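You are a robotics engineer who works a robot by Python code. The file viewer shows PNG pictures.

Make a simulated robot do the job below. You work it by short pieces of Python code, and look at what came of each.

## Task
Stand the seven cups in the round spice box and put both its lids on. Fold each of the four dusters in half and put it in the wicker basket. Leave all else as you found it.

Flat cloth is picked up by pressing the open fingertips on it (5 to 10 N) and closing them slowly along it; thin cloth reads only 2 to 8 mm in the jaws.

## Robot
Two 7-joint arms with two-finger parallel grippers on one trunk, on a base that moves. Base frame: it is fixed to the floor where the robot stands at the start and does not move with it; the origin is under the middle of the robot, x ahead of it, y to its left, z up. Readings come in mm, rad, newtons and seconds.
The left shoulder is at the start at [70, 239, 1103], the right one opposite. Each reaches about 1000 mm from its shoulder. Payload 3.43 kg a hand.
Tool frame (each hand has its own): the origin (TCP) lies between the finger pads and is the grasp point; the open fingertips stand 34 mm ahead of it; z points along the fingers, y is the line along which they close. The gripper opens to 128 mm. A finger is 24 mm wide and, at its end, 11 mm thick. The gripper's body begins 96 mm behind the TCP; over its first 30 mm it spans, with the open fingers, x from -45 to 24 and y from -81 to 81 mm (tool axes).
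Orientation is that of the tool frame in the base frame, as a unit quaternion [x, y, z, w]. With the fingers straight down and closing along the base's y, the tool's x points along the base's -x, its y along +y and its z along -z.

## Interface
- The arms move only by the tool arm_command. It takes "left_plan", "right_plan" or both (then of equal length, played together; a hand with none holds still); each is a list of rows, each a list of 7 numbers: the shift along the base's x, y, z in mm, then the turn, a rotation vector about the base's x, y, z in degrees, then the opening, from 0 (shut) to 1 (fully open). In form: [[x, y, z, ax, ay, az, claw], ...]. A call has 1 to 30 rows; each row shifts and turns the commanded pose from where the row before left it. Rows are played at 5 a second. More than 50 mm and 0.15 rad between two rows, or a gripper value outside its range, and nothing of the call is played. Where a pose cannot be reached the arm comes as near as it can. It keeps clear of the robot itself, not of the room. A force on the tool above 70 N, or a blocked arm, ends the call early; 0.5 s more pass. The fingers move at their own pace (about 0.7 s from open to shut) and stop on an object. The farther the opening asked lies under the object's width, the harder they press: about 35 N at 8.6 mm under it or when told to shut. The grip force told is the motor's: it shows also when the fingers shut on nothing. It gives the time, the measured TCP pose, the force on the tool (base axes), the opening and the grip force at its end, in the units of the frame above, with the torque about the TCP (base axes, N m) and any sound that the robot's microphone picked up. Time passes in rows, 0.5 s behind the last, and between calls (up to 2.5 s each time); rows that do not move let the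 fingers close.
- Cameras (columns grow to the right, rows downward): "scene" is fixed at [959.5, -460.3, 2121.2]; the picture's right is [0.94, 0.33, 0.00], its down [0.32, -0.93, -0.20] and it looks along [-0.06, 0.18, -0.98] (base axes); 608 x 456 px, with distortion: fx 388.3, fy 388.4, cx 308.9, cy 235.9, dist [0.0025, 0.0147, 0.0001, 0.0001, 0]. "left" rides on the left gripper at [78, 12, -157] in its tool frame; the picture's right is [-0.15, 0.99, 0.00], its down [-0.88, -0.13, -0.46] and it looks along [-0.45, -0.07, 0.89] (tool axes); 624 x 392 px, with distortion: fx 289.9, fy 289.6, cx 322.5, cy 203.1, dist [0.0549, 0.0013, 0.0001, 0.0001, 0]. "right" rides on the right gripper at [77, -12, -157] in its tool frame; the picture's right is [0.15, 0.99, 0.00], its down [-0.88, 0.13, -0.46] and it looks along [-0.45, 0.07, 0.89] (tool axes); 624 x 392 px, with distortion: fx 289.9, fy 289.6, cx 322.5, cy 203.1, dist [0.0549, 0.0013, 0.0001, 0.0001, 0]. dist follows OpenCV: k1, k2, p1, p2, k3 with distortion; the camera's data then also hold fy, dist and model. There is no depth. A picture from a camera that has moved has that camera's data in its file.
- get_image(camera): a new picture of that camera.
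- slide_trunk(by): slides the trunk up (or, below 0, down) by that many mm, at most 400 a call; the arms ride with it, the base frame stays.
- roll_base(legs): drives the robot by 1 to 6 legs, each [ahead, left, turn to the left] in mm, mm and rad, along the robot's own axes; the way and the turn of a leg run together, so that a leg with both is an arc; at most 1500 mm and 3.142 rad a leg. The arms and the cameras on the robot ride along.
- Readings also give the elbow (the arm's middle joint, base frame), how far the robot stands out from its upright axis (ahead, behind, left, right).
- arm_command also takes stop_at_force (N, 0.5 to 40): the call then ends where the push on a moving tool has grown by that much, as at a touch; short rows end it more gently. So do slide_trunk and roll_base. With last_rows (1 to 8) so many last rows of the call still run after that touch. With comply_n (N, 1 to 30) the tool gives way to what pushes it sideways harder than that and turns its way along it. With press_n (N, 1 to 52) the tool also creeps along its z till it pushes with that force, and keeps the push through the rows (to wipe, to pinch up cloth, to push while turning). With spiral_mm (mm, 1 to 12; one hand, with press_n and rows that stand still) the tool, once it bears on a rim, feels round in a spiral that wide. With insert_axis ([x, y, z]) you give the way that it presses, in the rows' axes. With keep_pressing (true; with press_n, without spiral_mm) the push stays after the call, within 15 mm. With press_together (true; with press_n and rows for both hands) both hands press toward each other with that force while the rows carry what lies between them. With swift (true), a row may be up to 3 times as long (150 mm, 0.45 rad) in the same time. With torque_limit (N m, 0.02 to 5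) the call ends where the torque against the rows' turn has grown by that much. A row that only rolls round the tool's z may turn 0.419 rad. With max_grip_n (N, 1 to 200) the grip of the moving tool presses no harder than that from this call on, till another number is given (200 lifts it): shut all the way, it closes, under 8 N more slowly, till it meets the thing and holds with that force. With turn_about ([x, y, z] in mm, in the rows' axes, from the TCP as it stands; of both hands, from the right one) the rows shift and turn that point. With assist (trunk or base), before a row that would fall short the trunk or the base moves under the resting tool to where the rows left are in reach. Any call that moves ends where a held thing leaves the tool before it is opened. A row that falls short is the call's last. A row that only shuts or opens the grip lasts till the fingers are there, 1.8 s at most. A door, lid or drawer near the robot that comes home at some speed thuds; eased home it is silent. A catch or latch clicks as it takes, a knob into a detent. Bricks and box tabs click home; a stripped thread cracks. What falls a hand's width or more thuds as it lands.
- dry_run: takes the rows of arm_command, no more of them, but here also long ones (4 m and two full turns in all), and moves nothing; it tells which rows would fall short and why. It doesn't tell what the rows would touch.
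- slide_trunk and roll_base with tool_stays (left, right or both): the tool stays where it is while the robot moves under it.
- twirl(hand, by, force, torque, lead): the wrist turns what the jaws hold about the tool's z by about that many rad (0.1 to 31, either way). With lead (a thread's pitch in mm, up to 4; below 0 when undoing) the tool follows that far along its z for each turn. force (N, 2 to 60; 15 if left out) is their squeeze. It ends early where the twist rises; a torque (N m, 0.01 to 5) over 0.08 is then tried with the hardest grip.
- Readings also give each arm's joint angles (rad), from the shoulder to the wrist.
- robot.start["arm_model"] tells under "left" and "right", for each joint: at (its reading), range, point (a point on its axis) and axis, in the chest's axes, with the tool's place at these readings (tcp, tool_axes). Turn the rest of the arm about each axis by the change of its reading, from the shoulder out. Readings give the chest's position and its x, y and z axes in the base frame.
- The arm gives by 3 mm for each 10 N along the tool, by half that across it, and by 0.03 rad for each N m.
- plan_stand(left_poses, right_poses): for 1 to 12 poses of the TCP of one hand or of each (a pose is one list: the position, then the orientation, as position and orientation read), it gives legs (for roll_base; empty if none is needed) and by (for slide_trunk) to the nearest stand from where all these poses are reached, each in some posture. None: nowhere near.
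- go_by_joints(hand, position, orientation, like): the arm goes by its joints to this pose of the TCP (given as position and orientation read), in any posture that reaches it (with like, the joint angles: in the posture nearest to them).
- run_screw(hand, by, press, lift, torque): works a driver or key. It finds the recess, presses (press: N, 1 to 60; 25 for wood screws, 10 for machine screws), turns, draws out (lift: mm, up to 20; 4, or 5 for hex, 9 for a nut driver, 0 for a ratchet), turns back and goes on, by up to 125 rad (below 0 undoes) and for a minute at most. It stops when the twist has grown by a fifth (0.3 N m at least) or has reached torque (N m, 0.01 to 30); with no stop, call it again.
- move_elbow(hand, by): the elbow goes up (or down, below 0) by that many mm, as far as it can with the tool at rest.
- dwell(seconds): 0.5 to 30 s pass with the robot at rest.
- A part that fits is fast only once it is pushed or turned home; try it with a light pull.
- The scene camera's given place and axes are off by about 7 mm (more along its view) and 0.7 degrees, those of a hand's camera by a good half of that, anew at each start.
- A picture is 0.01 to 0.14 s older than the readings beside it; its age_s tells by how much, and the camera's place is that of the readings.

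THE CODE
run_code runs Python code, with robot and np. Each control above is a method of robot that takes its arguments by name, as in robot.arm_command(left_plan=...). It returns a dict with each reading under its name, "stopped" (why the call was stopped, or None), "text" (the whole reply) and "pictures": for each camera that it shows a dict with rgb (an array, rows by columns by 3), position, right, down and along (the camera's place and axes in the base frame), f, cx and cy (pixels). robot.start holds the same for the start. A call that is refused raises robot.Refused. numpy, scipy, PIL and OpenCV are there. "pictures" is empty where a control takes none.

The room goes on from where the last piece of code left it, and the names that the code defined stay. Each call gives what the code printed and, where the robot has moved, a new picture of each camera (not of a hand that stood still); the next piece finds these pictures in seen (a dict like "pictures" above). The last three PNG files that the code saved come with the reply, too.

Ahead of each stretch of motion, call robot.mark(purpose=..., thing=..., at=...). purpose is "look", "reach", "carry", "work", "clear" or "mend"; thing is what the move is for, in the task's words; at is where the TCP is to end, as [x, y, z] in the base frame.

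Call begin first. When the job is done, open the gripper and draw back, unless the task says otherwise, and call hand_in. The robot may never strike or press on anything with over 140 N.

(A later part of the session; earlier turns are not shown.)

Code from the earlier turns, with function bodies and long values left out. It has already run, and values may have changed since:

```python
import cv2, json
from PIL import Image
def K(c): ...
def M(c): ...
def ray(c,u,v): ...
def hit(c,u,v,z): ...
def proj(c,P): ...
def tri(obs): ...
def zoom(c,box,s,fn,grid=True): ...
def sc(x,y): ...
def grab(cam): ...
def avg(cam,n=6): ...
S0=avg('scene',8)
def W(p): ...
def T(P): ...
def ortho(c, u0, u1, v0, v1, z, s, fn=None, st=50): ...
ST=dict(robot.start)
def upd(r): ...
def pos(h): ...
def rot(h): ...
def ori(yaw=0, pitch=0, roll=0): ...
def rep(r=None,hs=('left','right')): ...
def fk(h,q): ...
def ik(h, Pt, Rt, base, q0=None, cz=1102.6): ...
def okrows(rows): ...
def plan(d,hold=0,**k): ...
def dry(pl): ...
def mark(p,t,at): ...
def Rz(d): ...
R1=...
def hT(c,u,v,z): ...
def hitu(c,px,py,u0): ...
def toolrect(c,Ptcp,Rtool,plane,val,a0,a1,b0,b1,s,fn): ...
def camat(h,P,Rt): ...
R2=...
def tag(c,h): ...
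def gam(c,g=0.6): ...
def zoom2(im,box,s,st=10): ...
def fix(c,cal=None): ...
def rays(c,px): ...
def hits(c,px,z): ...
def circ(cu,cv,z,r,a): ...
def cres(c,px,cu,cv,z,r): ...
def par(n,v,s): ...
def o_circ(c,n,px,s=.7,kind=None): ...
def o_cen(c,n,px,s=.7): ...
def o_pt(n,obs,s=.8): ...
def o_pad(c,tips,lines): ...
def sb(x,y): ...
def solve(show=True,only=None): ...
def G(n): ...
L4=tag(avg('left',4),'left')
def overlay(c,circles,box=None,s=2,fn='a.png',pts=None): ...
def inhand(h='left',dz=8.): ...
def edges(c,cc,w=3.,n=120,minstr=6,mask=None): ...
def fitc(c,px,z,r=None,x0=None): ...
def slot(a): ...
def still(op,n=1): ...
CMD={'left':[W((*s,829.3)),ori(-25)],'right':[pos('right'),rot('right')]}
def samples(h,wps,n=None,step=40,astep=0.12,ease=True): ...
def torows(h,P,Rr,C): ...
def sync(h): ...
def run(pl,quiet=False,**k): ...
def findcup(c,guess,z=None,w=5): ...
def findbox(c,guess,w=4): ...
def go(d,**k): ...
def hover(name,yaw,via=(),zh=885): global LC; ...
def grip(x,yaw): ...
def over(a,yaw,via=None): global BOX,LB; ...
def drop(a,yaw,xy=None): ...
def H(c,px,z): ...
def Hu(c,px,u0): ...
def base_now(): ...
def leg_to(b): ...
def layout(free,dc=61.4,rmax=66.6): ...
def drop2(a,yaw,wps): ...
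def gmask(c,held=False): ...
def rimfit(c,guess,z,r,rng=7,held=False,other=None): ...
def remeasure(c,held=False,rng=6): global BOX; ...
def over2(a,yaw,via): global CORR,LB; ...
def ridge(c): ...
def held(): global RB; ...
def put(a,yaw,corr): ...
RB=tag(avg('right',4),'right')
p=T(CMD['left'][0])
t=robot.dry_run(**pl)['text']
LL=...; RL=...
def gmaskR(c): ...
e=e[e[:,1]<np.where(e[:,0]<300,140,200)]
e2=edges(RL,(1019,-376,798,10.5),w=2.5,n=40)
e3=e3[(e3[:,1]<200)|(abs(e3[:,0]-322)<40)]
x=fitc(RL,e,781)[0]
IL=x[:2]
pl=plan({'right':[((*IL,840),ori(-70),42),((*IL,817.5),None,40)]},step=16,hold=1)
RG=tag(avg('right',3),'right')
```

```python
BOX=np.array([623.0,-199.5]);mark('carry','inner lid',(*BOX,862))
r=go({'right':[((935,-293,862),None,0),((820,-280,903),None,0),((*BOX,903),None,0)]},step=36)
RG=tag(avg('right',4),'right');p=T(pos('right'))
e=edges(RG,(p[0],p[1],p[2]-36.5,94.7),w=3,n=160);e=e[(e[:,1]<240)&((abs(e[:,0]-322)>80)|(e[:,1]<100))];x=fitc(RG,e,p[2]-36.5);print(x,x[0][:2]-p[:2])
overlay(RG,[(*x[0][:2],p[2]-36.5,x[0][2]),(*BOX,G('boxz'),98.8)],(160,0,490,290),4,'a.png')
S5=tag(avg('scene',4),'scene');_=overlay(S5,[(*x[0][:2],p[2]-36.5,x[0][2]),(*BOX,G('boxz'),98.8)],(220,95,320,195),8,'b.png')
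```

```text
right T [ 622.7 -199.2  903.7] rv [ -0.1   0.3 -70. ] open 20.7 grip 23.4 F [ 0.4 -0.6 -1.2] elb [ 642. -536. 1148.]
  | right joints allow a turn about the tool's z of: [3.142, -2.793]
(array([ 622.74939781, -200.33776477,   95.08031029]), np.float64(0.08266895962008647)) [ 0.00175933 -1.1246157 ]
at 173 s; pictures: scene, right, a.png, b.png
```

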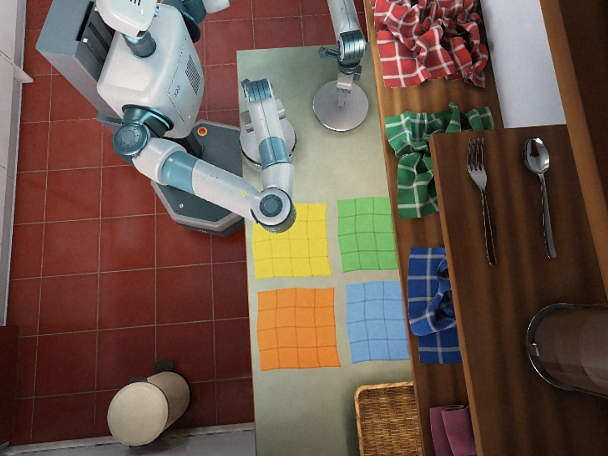

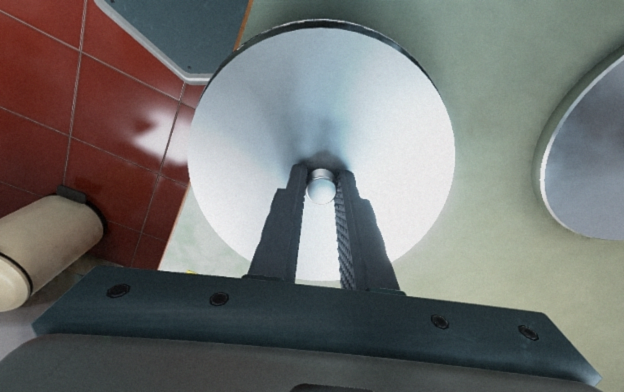

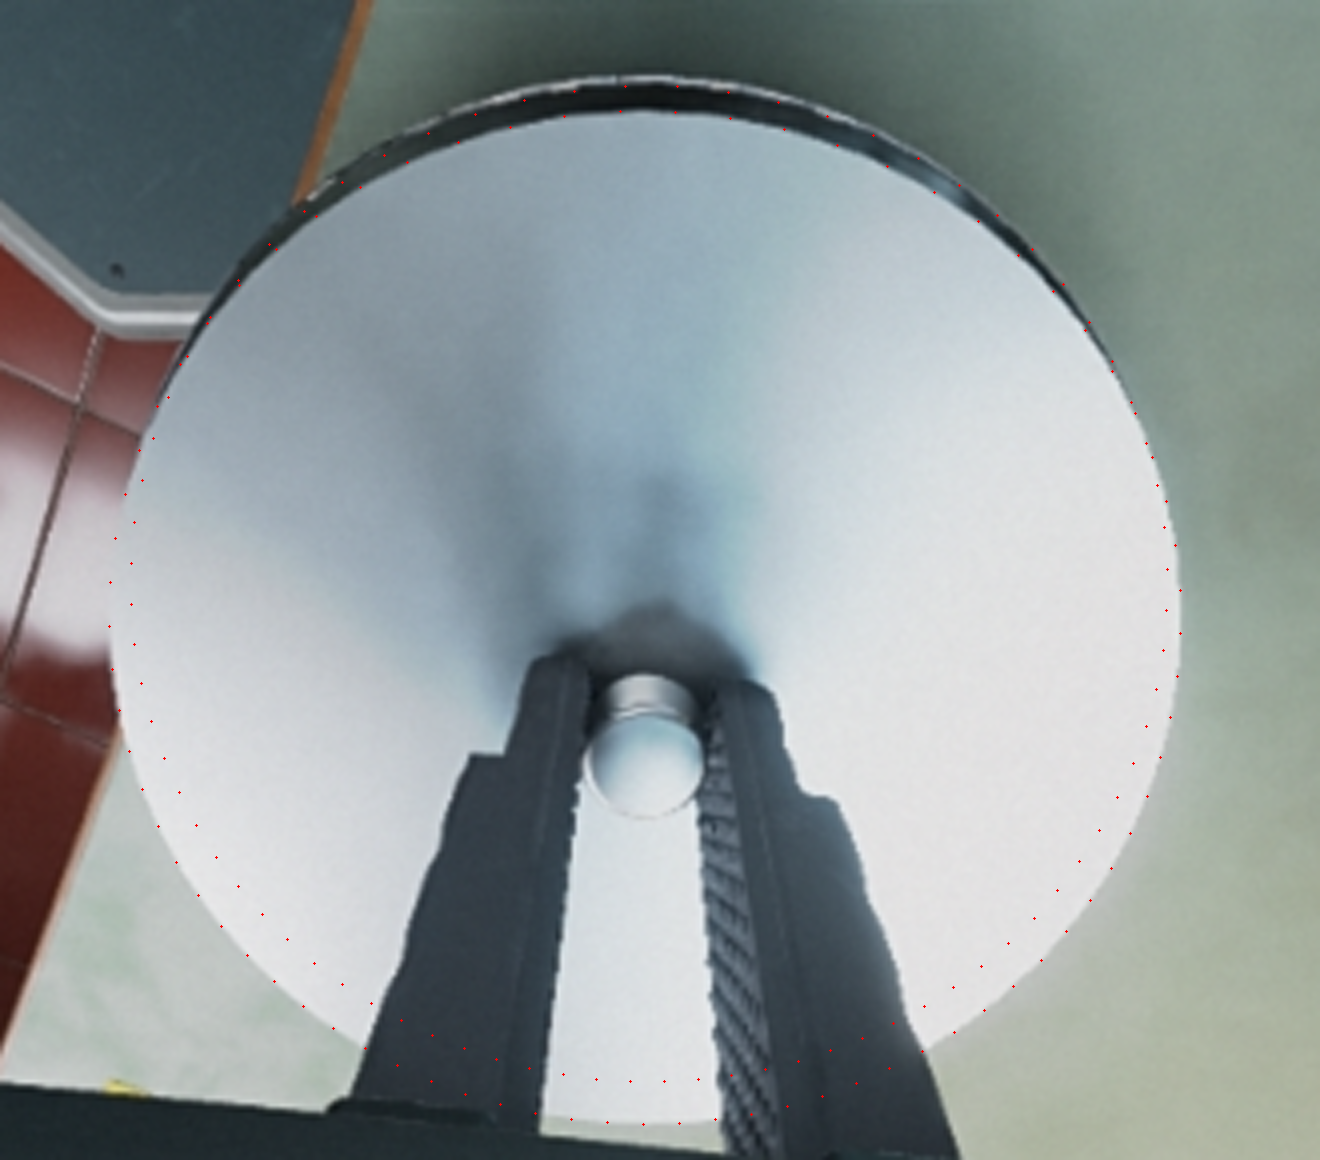

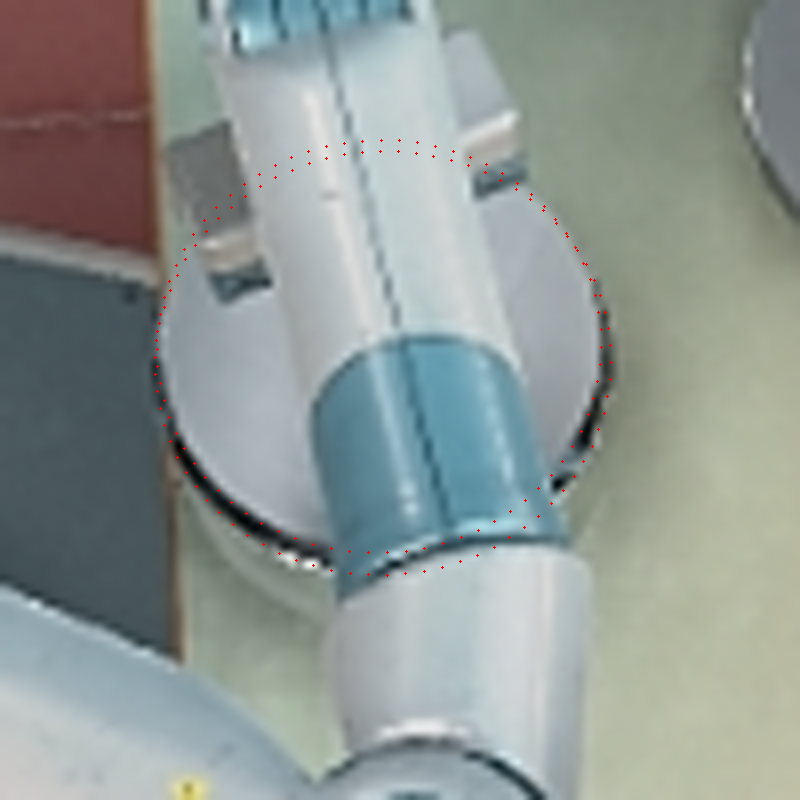

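```python
t=BOX+[-.2,1.9]
r=run(plan({'right':[((*t,893),None,0),((*t,861),None,0)]},step=8),stop_at_force=4)
RG=tag(avg('right',4),'right');p=T(pos('right'))
_=overlay(RG,[(p[0],p[1]-1.1,p[2]-36.5,95),(*BOX,G('boxz'),98.8)],(140,0,510,290),3,'a.png')
```

```text
right T [ 623.1 -196.4  861.8] rv [ -0.1   0.3 -70. ] open 20.7 grip 23.2 F [ 0.1 -0.2 -1.3] elb [ 646. -533. 1118.]
  | right joints allow a turn about the tool's z of: [3.142, -2.793]
at 175 s; pictures: scene, right, a.png
```

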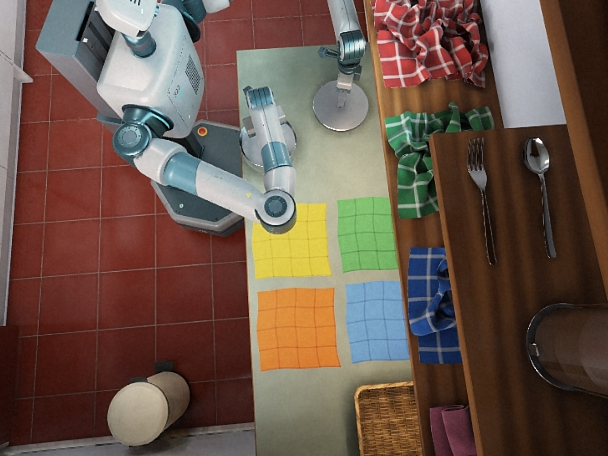

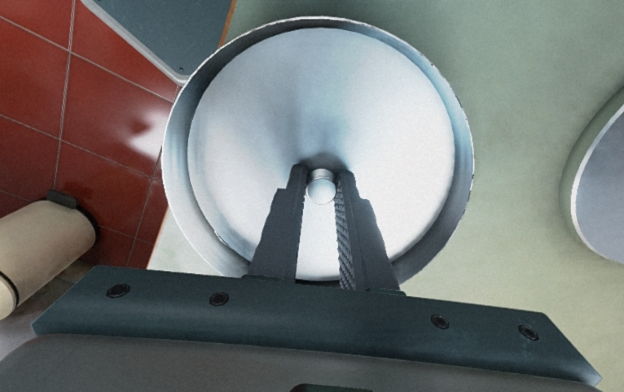

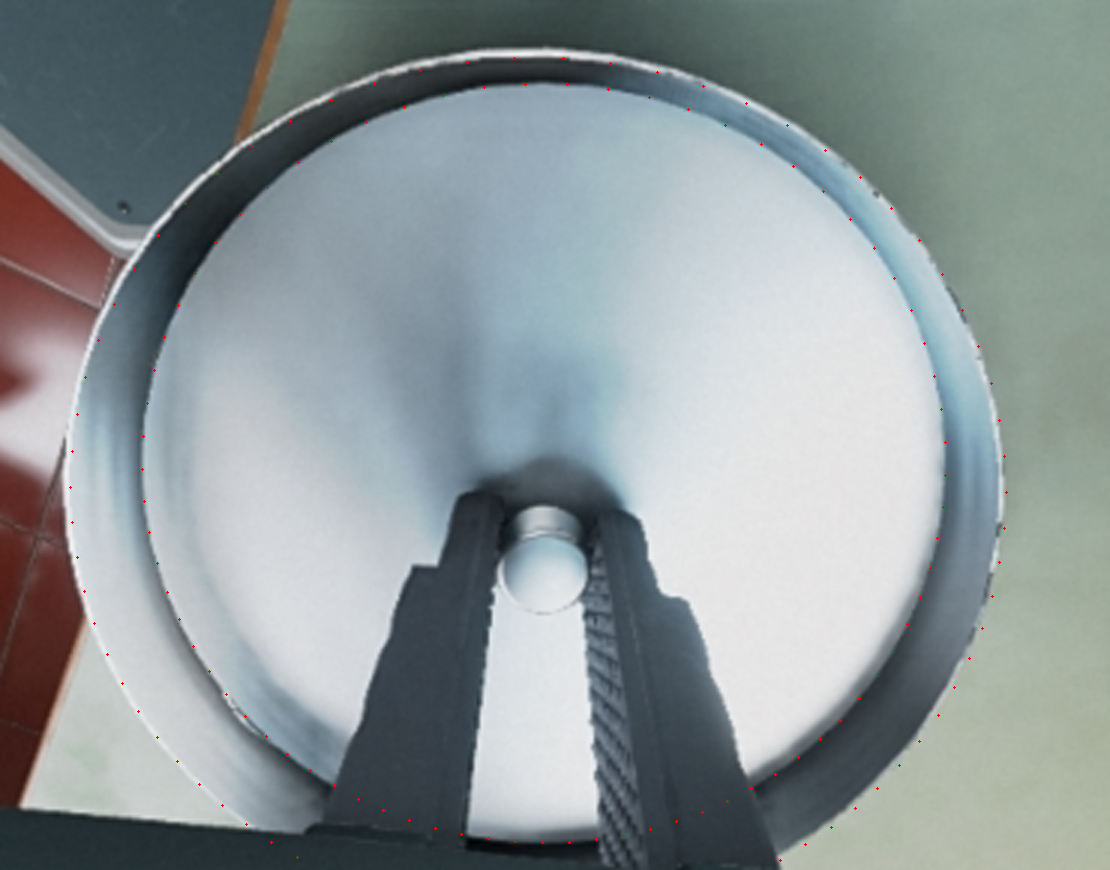

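```python
r=run(plan({'right':[((*t,857.5),None,0)]},step=1.2,ease=False),stop_at_force=3)
```

```text
STOPPED stopped in row 2 (right hand): the force on the tool changed by as much as was asked; the commanded pose now lies on the row's line, as far along as the tool got
right T [ 623.1 -196.5  861.5] rv [ -0.1   0.3 -70. ] open 20.7 grip 23.1 F [ 0.4 -0.1 -0.5] elb [ 646. -533. 1118.]
  | right joints allow a turn about the tool's z of: [3.142, -2.793]
  | stopped in row 2 (right hand): the force on the tool changed by as much as was asked; the commanded pose now lies on the row's line, as far along as the tool got
at 176 s; pictures: scene
```

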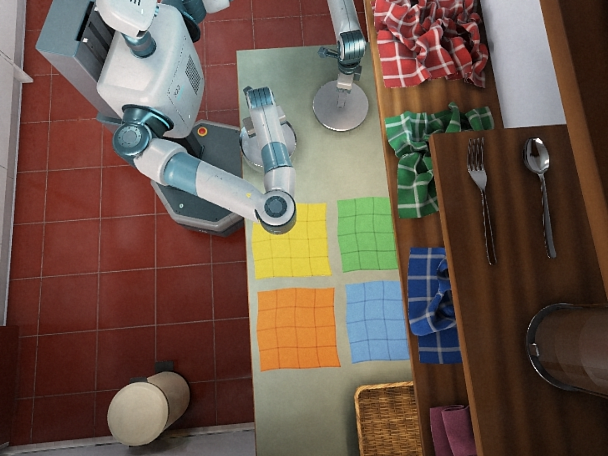

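```python
Image.fromarray(zoom2(gam(R1,.7),(0,0,170,130),8)).save('a.png');Image.fromarray(zoom2(gam(S0,.7),(330,360,440,456),10)).save('b.png')
print('far-left bottom',H(R1,[(145,77),(100,52),(50,22)],778.5).tolist())
for z in (860,880,900): print(z,'R1 rim',H(R1,[(147.5,106),(80,76),(25,55),(0,52),(0,78),(60,97),(100,103)],z)[:,:2].tolist(),'\n   S0 rim',H(S0,[(357,389),(410,381),(354,402),(360,455)],z)[:,:2].tolist())
print('room corner',Hu(R1,[(66,130),(64,180)],1226).tolist(),'floor',H(S0,[(250,424),(10,446),(250,430)],0).tolist(),H(S0,[(250,424),(10,446)],70).tolist())
print('bin',H(S0,[(137,415),(108,412),(166,415),(137,384),(137,446)],400).tolist(),H(S0,[(165,395),(190,395),(165,372)],0).tolist())
```

```text
far-left bottom [[1226.1, -1072.5, 778.5], [1049.4, -1062.4, 778.5], [910.6, -1043.9, 778.5]]
860 R1 rim [[1269.9, -1091.0], [984.4, -1050.6], [877.8, -1058.3], [881.9, -1112.3], [1139.3, -1429.4], [1327.0, -1448.5], [1339.2, -1315.2]] 
   S0 rim [[849.1, -1037.1], [1013.4, -1027.0], [836.3, -1073.2], [839.1, -1219.6]]
880 R1 rim [[1151.7, -1005.9], [900.7, -970.4], [807.0, -977.2], [810.6, -1024.6], [1036.8, -1303.4], [1201.9, -1320.2], [1212.6, -1203.0]] 
   S0 rim [[846.7, -1033.3], [1008.4, -1023.4], [834.0, -1068.9], [836.8, -1213.0]]
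900 R1 rim [[1033.5, -920.8], [817.0, -890.1], [736.1, -896.0], [739.2, -936.9], [934.4, -1177.4], [1076.8, -1191.9], [1086.0, -1090.8]] 
   S0 rim [[844.3, -1029.6], [1003.3, -1019.8], [831.8, -1064.5], [834.5, -1206.3]]
room corner [[1226.0, -1322.4, 978.6], [1226.0, -1322.0, 1143.4]] floor [[399.6, -1319.5, 0.0], [-763.9, -1314.0, 0.0], [398.3, -1347.3, 0.0]] [[409.5, -1302.4, 70.0], [-715.4, -1297.1, 70.0]]
bin [[1.9, -1148.9, 400.0], [-114.0, -1127.4, 400.0], [118.1, -1159.0, 400.0], [0.1, -1029.7, 400.0], [3.8, -1264.3, 400.0]] [[-22.5, -1147.3, 0.0], [103.0, -1157.8, 0.0], [-22.3, -1036.2, 0.0]]
at 176 s; pictures: a.png, b.png
```

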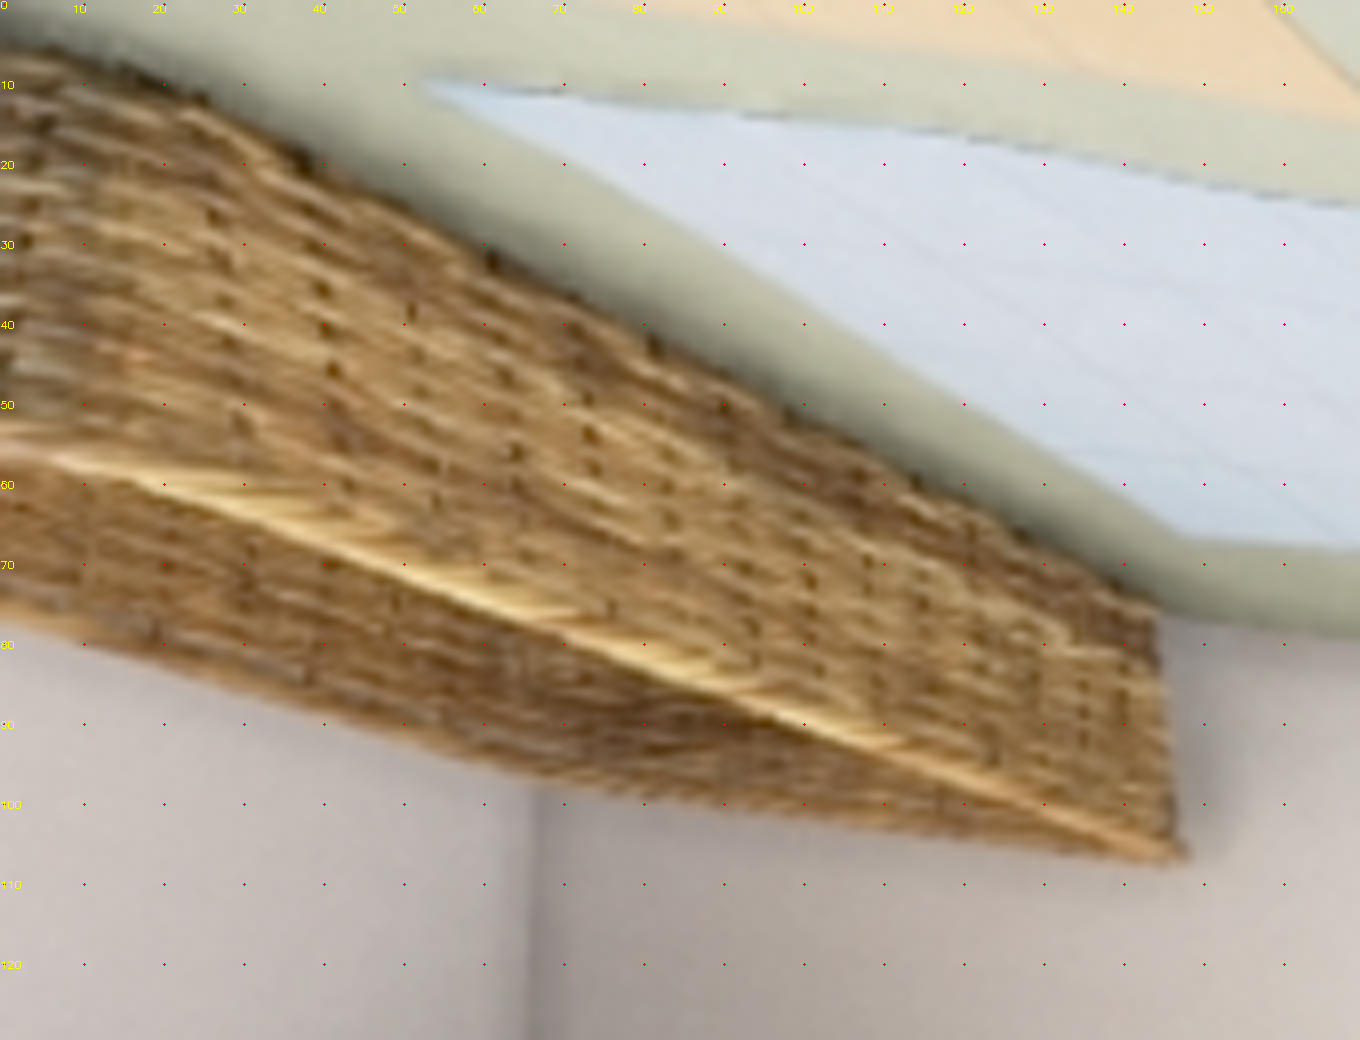

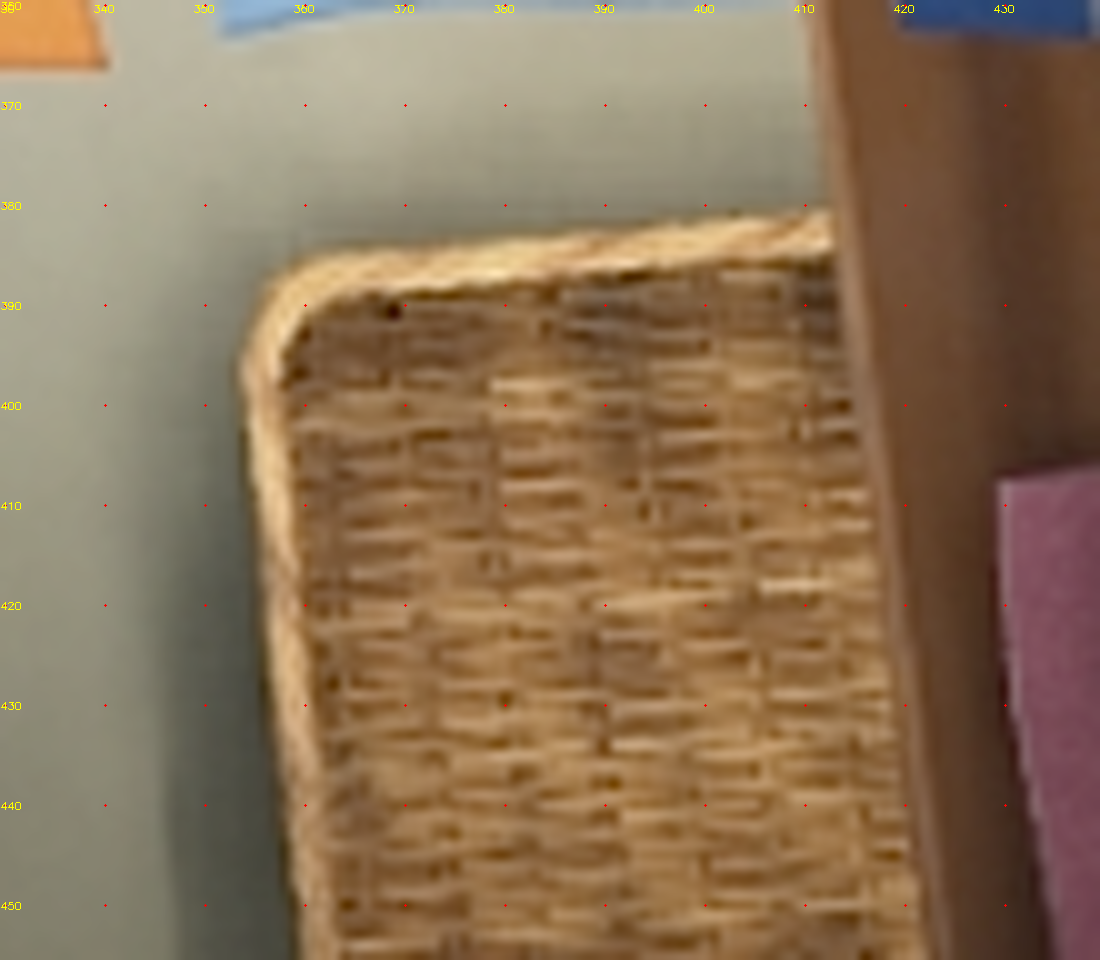

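```python
print(ST['chest position'])
# outer lid top height from several earlier views
par('olid',(897,-49.8),100)
for z in (793,795,797,799,801):
    o=[]
    for c_ in (LL,L4,R1,R2,RG):
        e=edges(c_,(897.3,-49.8,z,101.2),w=2.5,n=100,minstr=12);P=hits(fix(c_),e,z);o.append(np.round(np.median(abs(cres(fix(c_),e,897.3,-49.8,z,101.2))),2))
    print(z,o)
mark('clear','inner lid',(510,-560,960))
run({'right_plan':still(44)},quiet=True)
p=T(CMD['right'][0]);OL=np.array([897.3,-49.8])
mark('reach','outer lid',(*OL,833))
r=go({'right':[((*p[:2],900),None,50),((600,-280,935),ori(-55,0,8),70),((520,-540,950),ori(-25,12,45),100)],'left':[((*OL,834),ori(-15),52)]},step=38)
LL2=tag(avg('left',4),'left');RB=tag(avg('right',4),'right')
Image.fromarray(zoom2(RB['rgb'],(300,0,580,260),4,20)).save('a.png');_=overlay(LL2,[(*OL,797,101.2),(*OL,815.5,13.5)],(130,0,520,300),3,'b.png')
```

```text
[284.0, 55.6, 1102.5]
793 [np.float64(1.5), np.float64(1.26), np.float64(1.25), np.float64(1.0), np.float64(1.0)]
795 [np.float64(1.01), np.float64(0.5), np.float64(1.0), np.float64(0.88), np.float64(1.76)]
797 [np.float64(0.51), np.float64(1.75), np.float64(0.5), np.float64(0.75), np.float64(1.88)]
799 [np.float64(0.99), np.float64(1.38), np.float64(1.25), np.float64(1.25), np.float64(1.5)]
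801 [np.float64(1.49), np.float64(1.0), np.float64(2.12), np.float64(1.75), np.float64(1.38)]
Traceback (most recent call last):
  File "code46", line 13, in <module>
    r=go({'right':[((*p[:2],900),None,50),((600,-280,935),ori(-55,0,8),70),((520,-540,950),ori(-25,12,45),100)],'left':[((*OL,834),ori(-15),52)]},step=38)
  File "code22", line 15, in go
    if 'short' in t: raise RuntimeError(t)
                     ^^^^^^^^^^^^^^^^^^^^^
RuntimeError: right hand would fall short: row 6, 7 (row 6: joint 4 at its end (1 is at the shoulder); short by 21.0 mm and 0.07 rad; another posture of the arm reaches the last pose; with assist the robot looks for a place from which the rows are in reach)
at 177 s; pictures: scene, right
```

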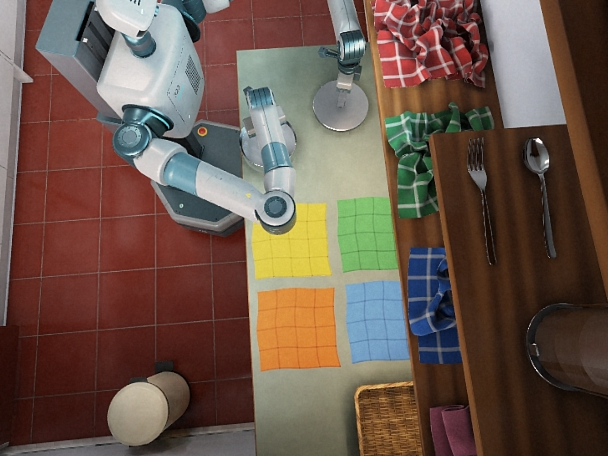

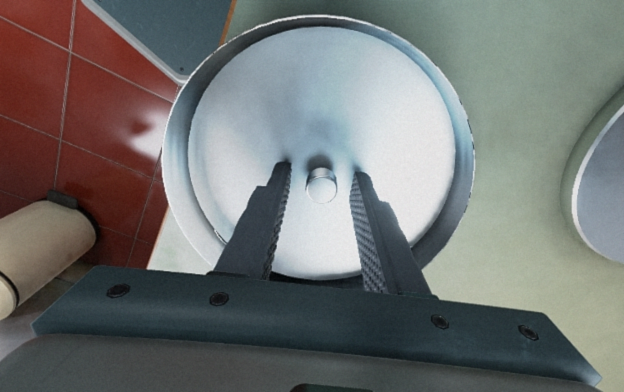

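```python
for P,o in [((600,-520,945),(-25,5,42)),((600,-500,930),(-25,5,50)),((600,-520,945),(-20,5,28)),((590,-500,920),(-20,10,58))]:
    print(P,o,proj(camat('right',P,ori(*o)),[W((*BOX,850)),W((BOX[0]-100,BOX[1],850)),W((BOX[0]+100,BOX[1],850)),W((BOX[0],BOX[1]-100,850)),W((BOX[0],BOX[1]+100,850))]).round().tolist(),ik('right',P,ori(*o),base_now()))
mark('reach','outer lid',(*OL,833))
r=go({'right':[((*p[:2],900),None,50),((640,-290,930),ori(-55,0,10),70),((600,-500,925),ori(-22,8,55),100)],'left':[((*OL,834),ori(-15),52)]},step=38)
LL2=tag(avg('left',4),'left');RB=tag(avg('right',4),'right')
Image.fromarray(zoom2(RB['rgb'],(200,0,540,260),4,20)).save('a.png');_=overlay(LL2,[(*OL,797,101.2),(*OL,815.5,13.5)],(130,0,520,300),3,'b.png')
```

```text
(600, -520, 945) (-25, 5, 42) [[444.0, 74.0], [440.0, -16.0], [448.0, 141.0], [402.0, 103.0], [478.0, 51.0]] (np.float64(0.1), array([ 1.46,  1.43, -1.41,  2.  , -0.88,  1.34, -2.44]), array([ 248., -742., 1099.]))
(600, -500, 930) (-25, 5, 50) [[413.0, 85.0], [404.0, -2.0], [420.0, 150.0], [377.0, 114.0], [440.0, 62.0]] (np.float64(0.1), array([ 1.37,  1.43, -1.41,  1.99, -0.77,  1.26, -2.53]), array([ 247., -742., 1090.]))
(600, -520, 945) (-20, 5, 28) [[515.0, 81.0], [533.0, -25.0], [503.0, 156.0], [454.0, 107.0], [568.0, 57.0]] (np.float64(0.1), array([ 1.54,  1.39, -1.4 ,  2.11, -1.1 ,  1.41, -2.34]), array([ 264., -743., 1106.]))
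(590, -500, 920) (-20, 10, 58) [[388.0, 85.0], [384.0, -1.0], [392.0, 148.0], [359.0, 115.0], [410.0, 63.0]] (np.float64(0.1), array([ 1.39,  1.5 , -1.55,  2.  , -0.62,  1.13, -2.79]), array([ 217., -739., 1092.]))
right T [ 599.9 -500.1  924.5] rv [ 55.9   3.  -24.3] open 98.8 grip 0.1 F [-1.2 -0.8  1.1] elb [ 229. -738. 1082.]
left T [897.6 -49.3 831.9] rv [  0.    0.2 -14.9] open 52.8 grip 0.1 F [-0.3 -0.3 -0.2] elb [ 820.  281. 1092.]
  | left joints allow a turn about the tool's z of: [4.189, -1.745]
  | right joints allow a turn about the tool's z of: [5.585, -0.349]
at 181 s; pictures: scene, right, left, a.png, b.png
```

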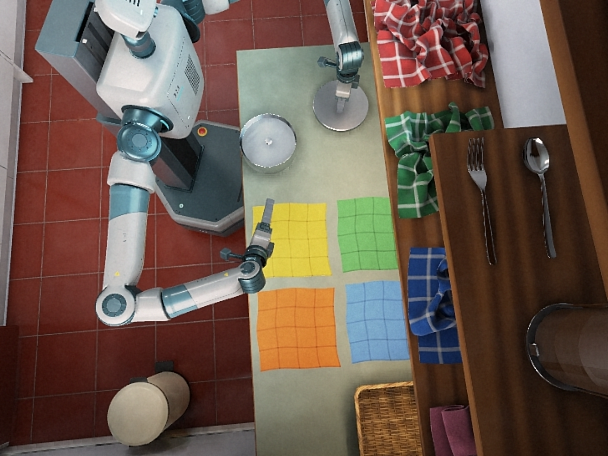

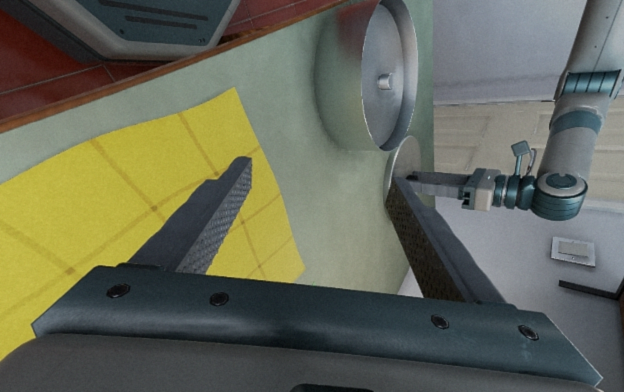

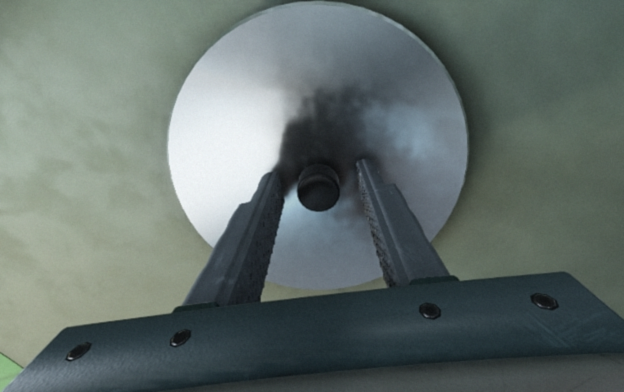

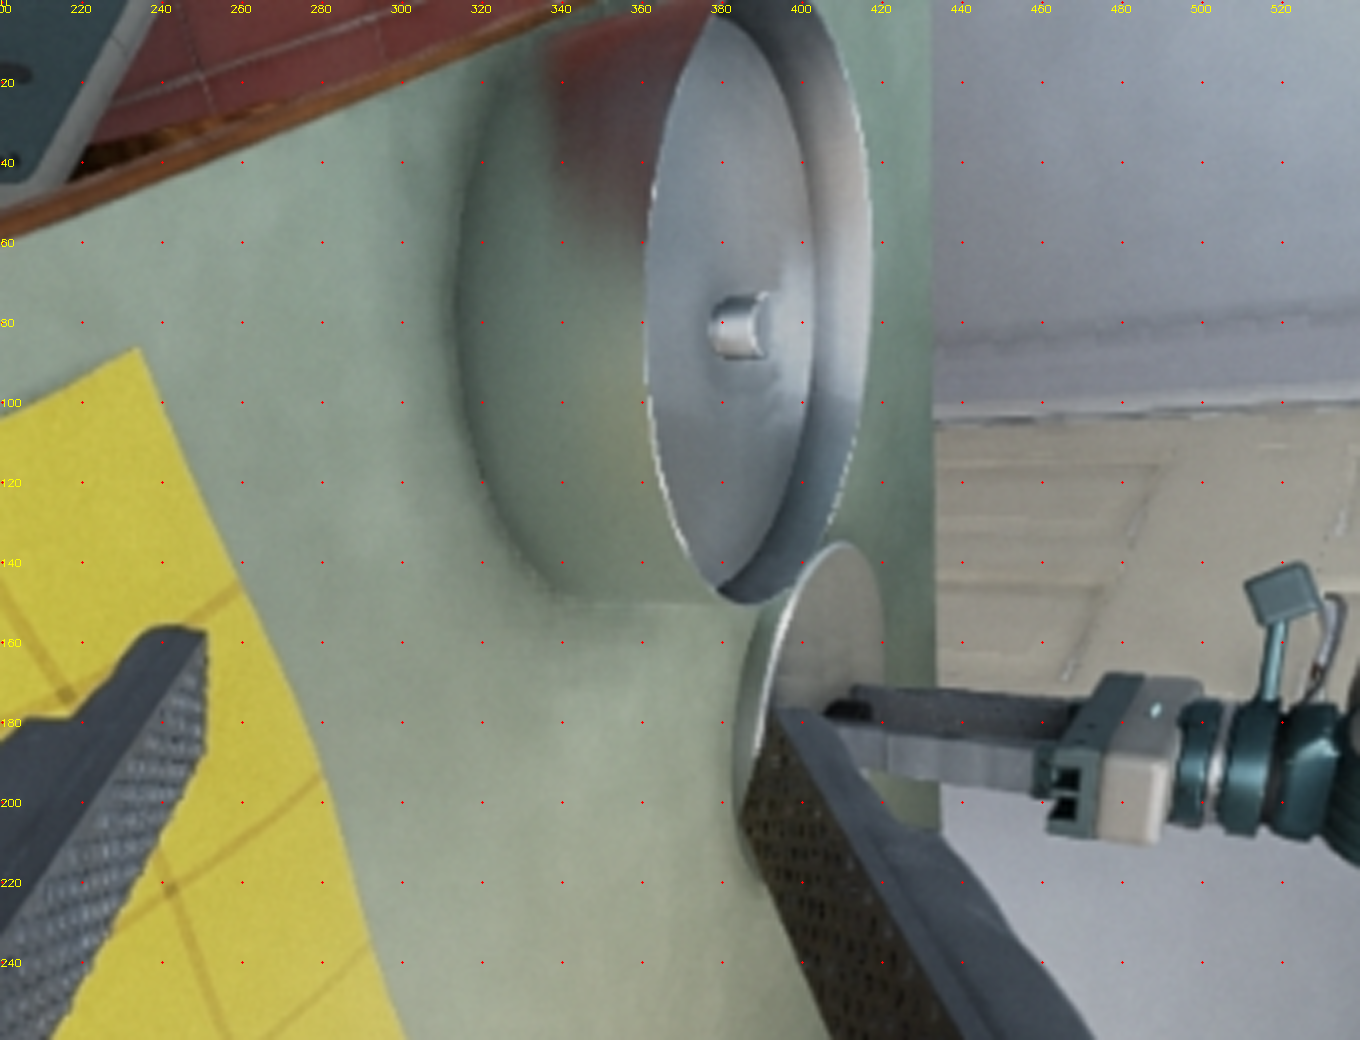

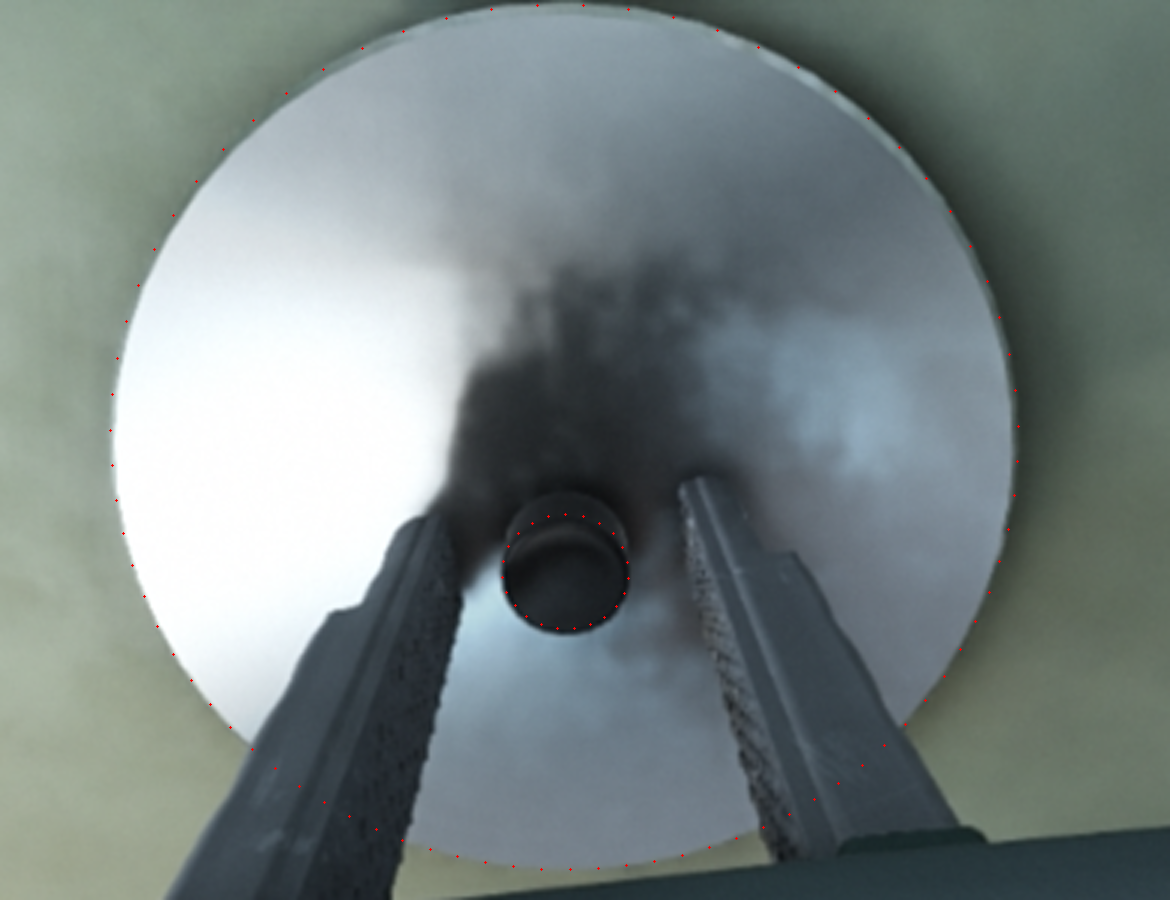

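```python
pl_=T(pos('left'));print('wrist top',Hu(RB,[(581,195),(558,220),(535,195),(518,141)],pl_[0]).tolist(),pl_,T(CMD['left'][0]))
print('box by right',rimfit(RB,BOX,G('boxz'),98.4,4,None))
r=run({'left_plan':still(0)},max_grip_n=45);F0=np.array(ST['left_force'])
CMD['left'][0]=pos('left');p=T(pos('left'))
if 22<ST['left_opening']<30:
    mark('carry','outer lid',(*BOX,886))
    r=go({'left':[((p[0]-8,p[1]-4,865),None,0),((840,-80,908),None,0),((*BOX,913),ori(-15),0)]},step=32)
    LG=tag(avg('left',4),'left');RB2=tag(avg('right',4),'right');p=T(pos('left'))
    e=edges(LG,(p[0],p[1],p[2]-35,101.2),w=3,n=160);e=e[(e[:,1]<250)&((abs(e[:,0]-322)>100)|(e[:,1]<100))];x=fitc(LG,e,p[2]-35);print(x,x[0][:2]-p[:2])
    overlay(LG,[(*x[0][:2],p[2]-35,x[0][2]),(*BOX,G('boxz'),98.8)],(130,0,520,300),3,'a.png')
    _=overlay(RB2,[(*x[0][:2],p[2]-35,101.2),(*x[0][:2],p[2]-53.4,101.2),(*BOX,G('boxz'),98.8)],(290,0,500,180),6,'b.png')
```

```text
wrist top [[897.6, -43.4, 1099.8], [897.6, -120.8, 1072.7], [897.6, -57.7, 1038.3], [897.6, 151.6, 989.8]] [897.56792313 -49.33632915 831.9       ] [897.3 -49.8 834. ]
box by right (array([ 624.60882568, -199.33293457]), np.float64(5.756716728210449))
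left T [897.2 -49.1 831.9] rv [  0.2   0.3 -14.8] open 26.8 grip 35.4 F [-0.4  0.1 -0.2] elb [ 820.  281. 1092.]
  | left joints allow a turn about the tool's z of: [4.189, -1.745]
left T [ 622.9 -199.7  913.4] rv [  0.2   0.3 -14.9] open 26.8 grip 34.6 F [-0.2  0.3 -2.1] elb [ 829.   68. 1158.]
  | left joints allow a turn about the tool's z of: [5.061, -0.873]
(array([ 622.48008211, -199.42364617,  101.0156196 ]), np.float64(0.22386869219638328)) [-0.38147604  0.27635227]
at 185 s; pictures: scene, left, a.png, b.png
```

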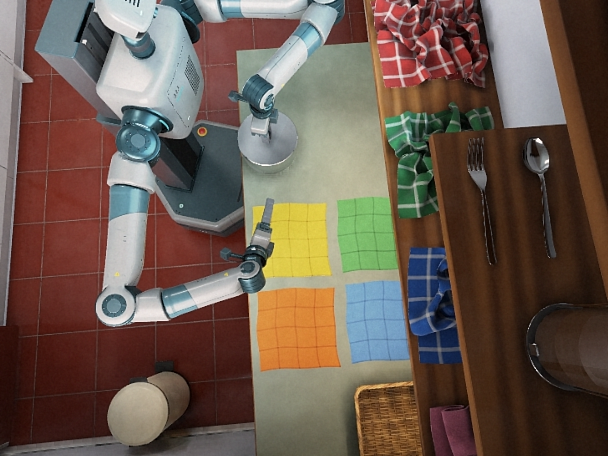

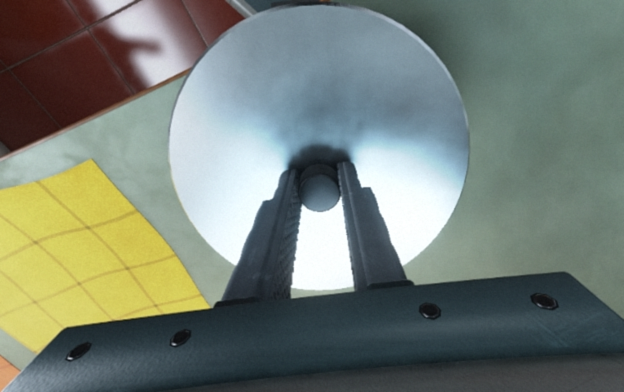

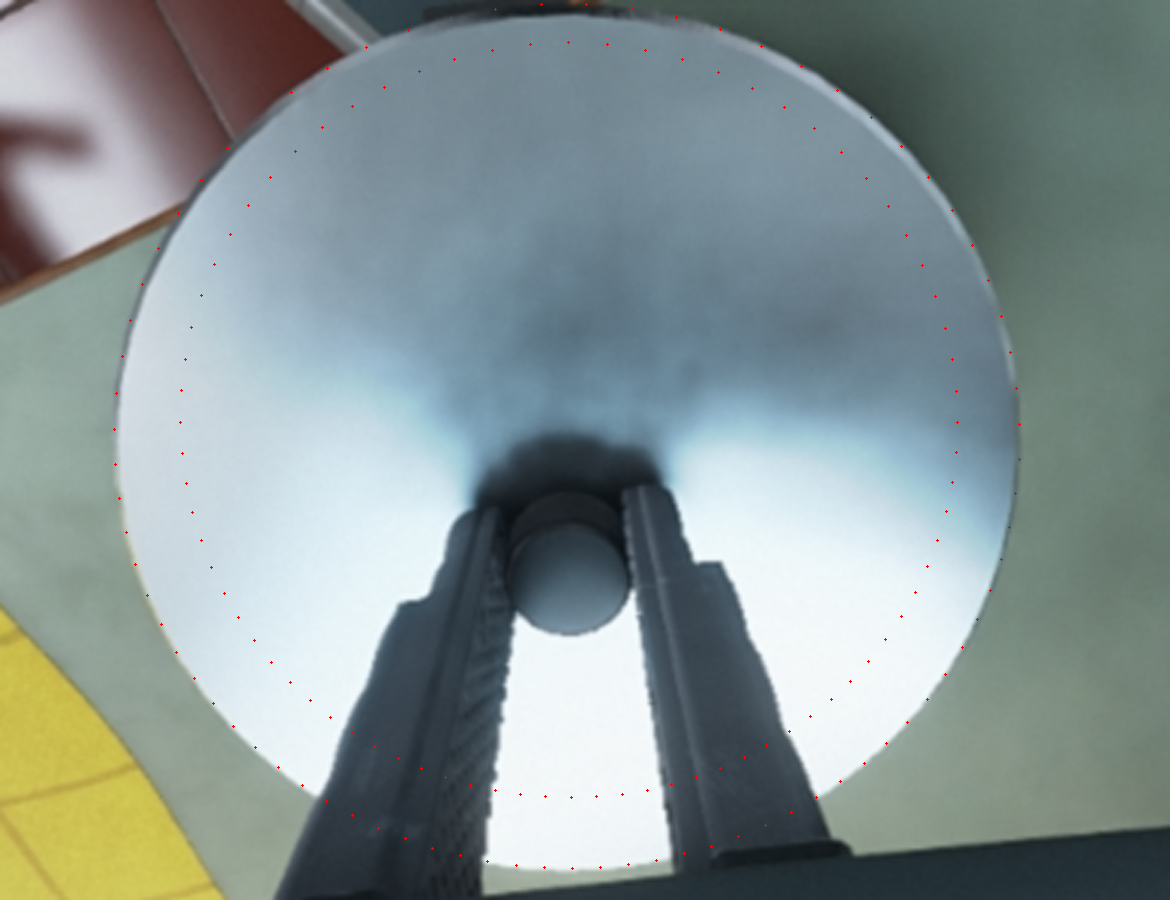

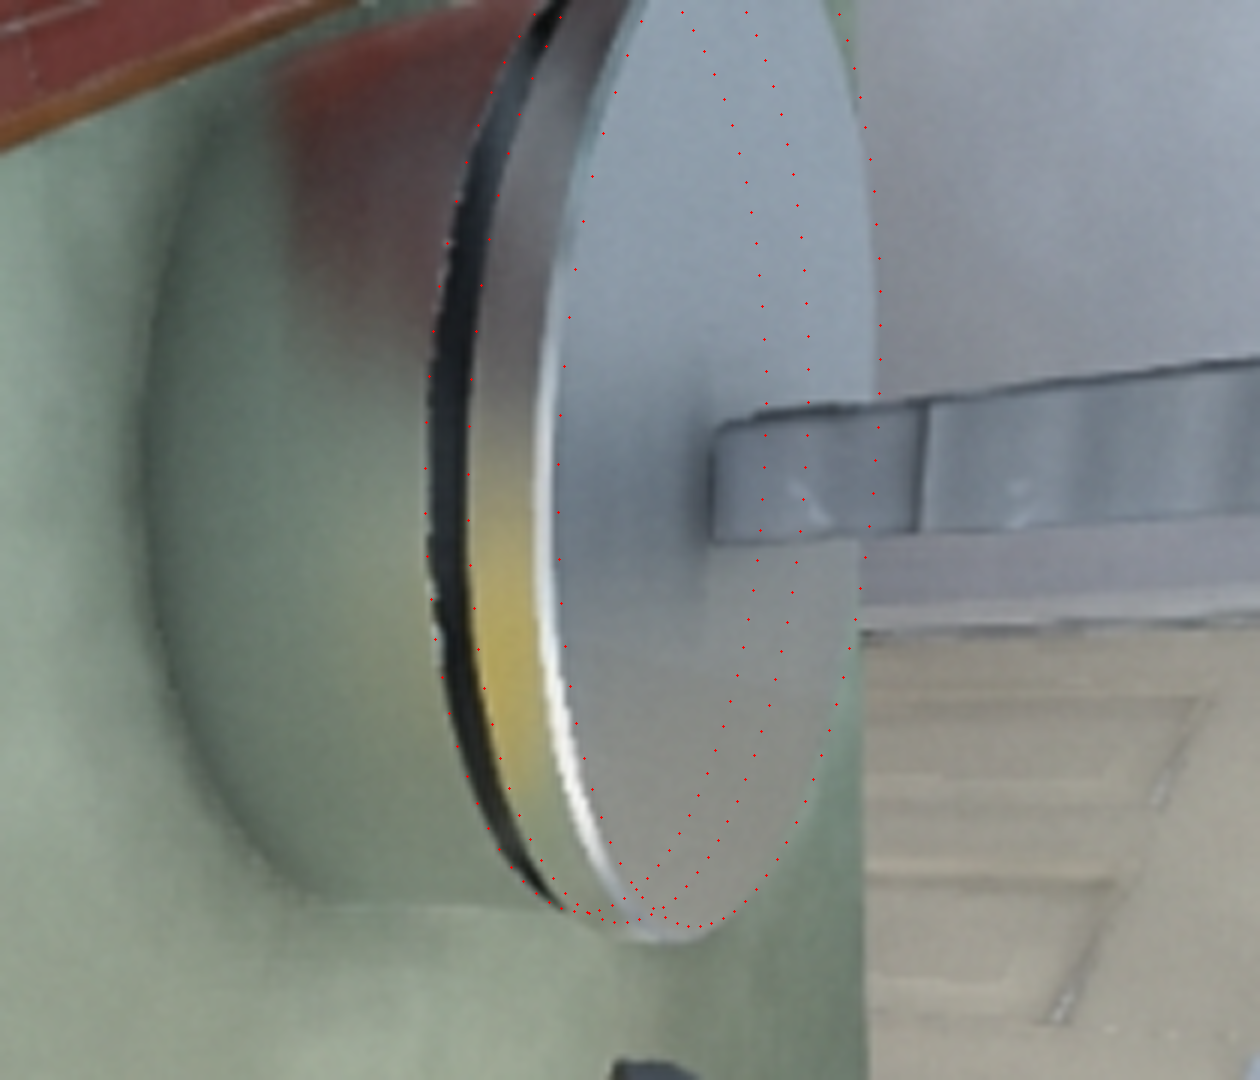

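```python
t=np.array([623.3,-199.7]);mark('work','outer lid',(*t,886))
r=run(plan({'left':[((*t,905),None,0),((*t,883),None,0)]},step=3.5,ease=False),stop_at_force=6);print(ST['left_wrist_torque'])
def side(fn='b.png'):
    global RB2
    RB2=tag(avg('right',4),'right');p=T(pos('left'))
    overlay(RB2,[(*BOX,851,101.2),(*BOX,778.5,98.8)],(290,0,500,180),6,fn)
side()
```

```text
STOPPED stopped in row 9 (left hand): the force on the tool changed by as much as was asked; the commanded pose now lies on the row's line, as far along as the tool got
left T [ 623.1 -200.   889.9] rv [  0.1   0.1 -14.8] open 26.8 grip 35.4 F [-0.1  0.1 -0.8] elb [ 832.   66. 1142.]
  | left joints allow a turn about the tool's z of: [5.061, -0.873]
  | stopped in row 9 (left hand): the force on the tool changed by as much as was asked; the commanded pose now lies on the row's line, as far along as the tool got
[0.01, -0.15, 0.03]
at 187 s; pictures: scene, left, b.png
```

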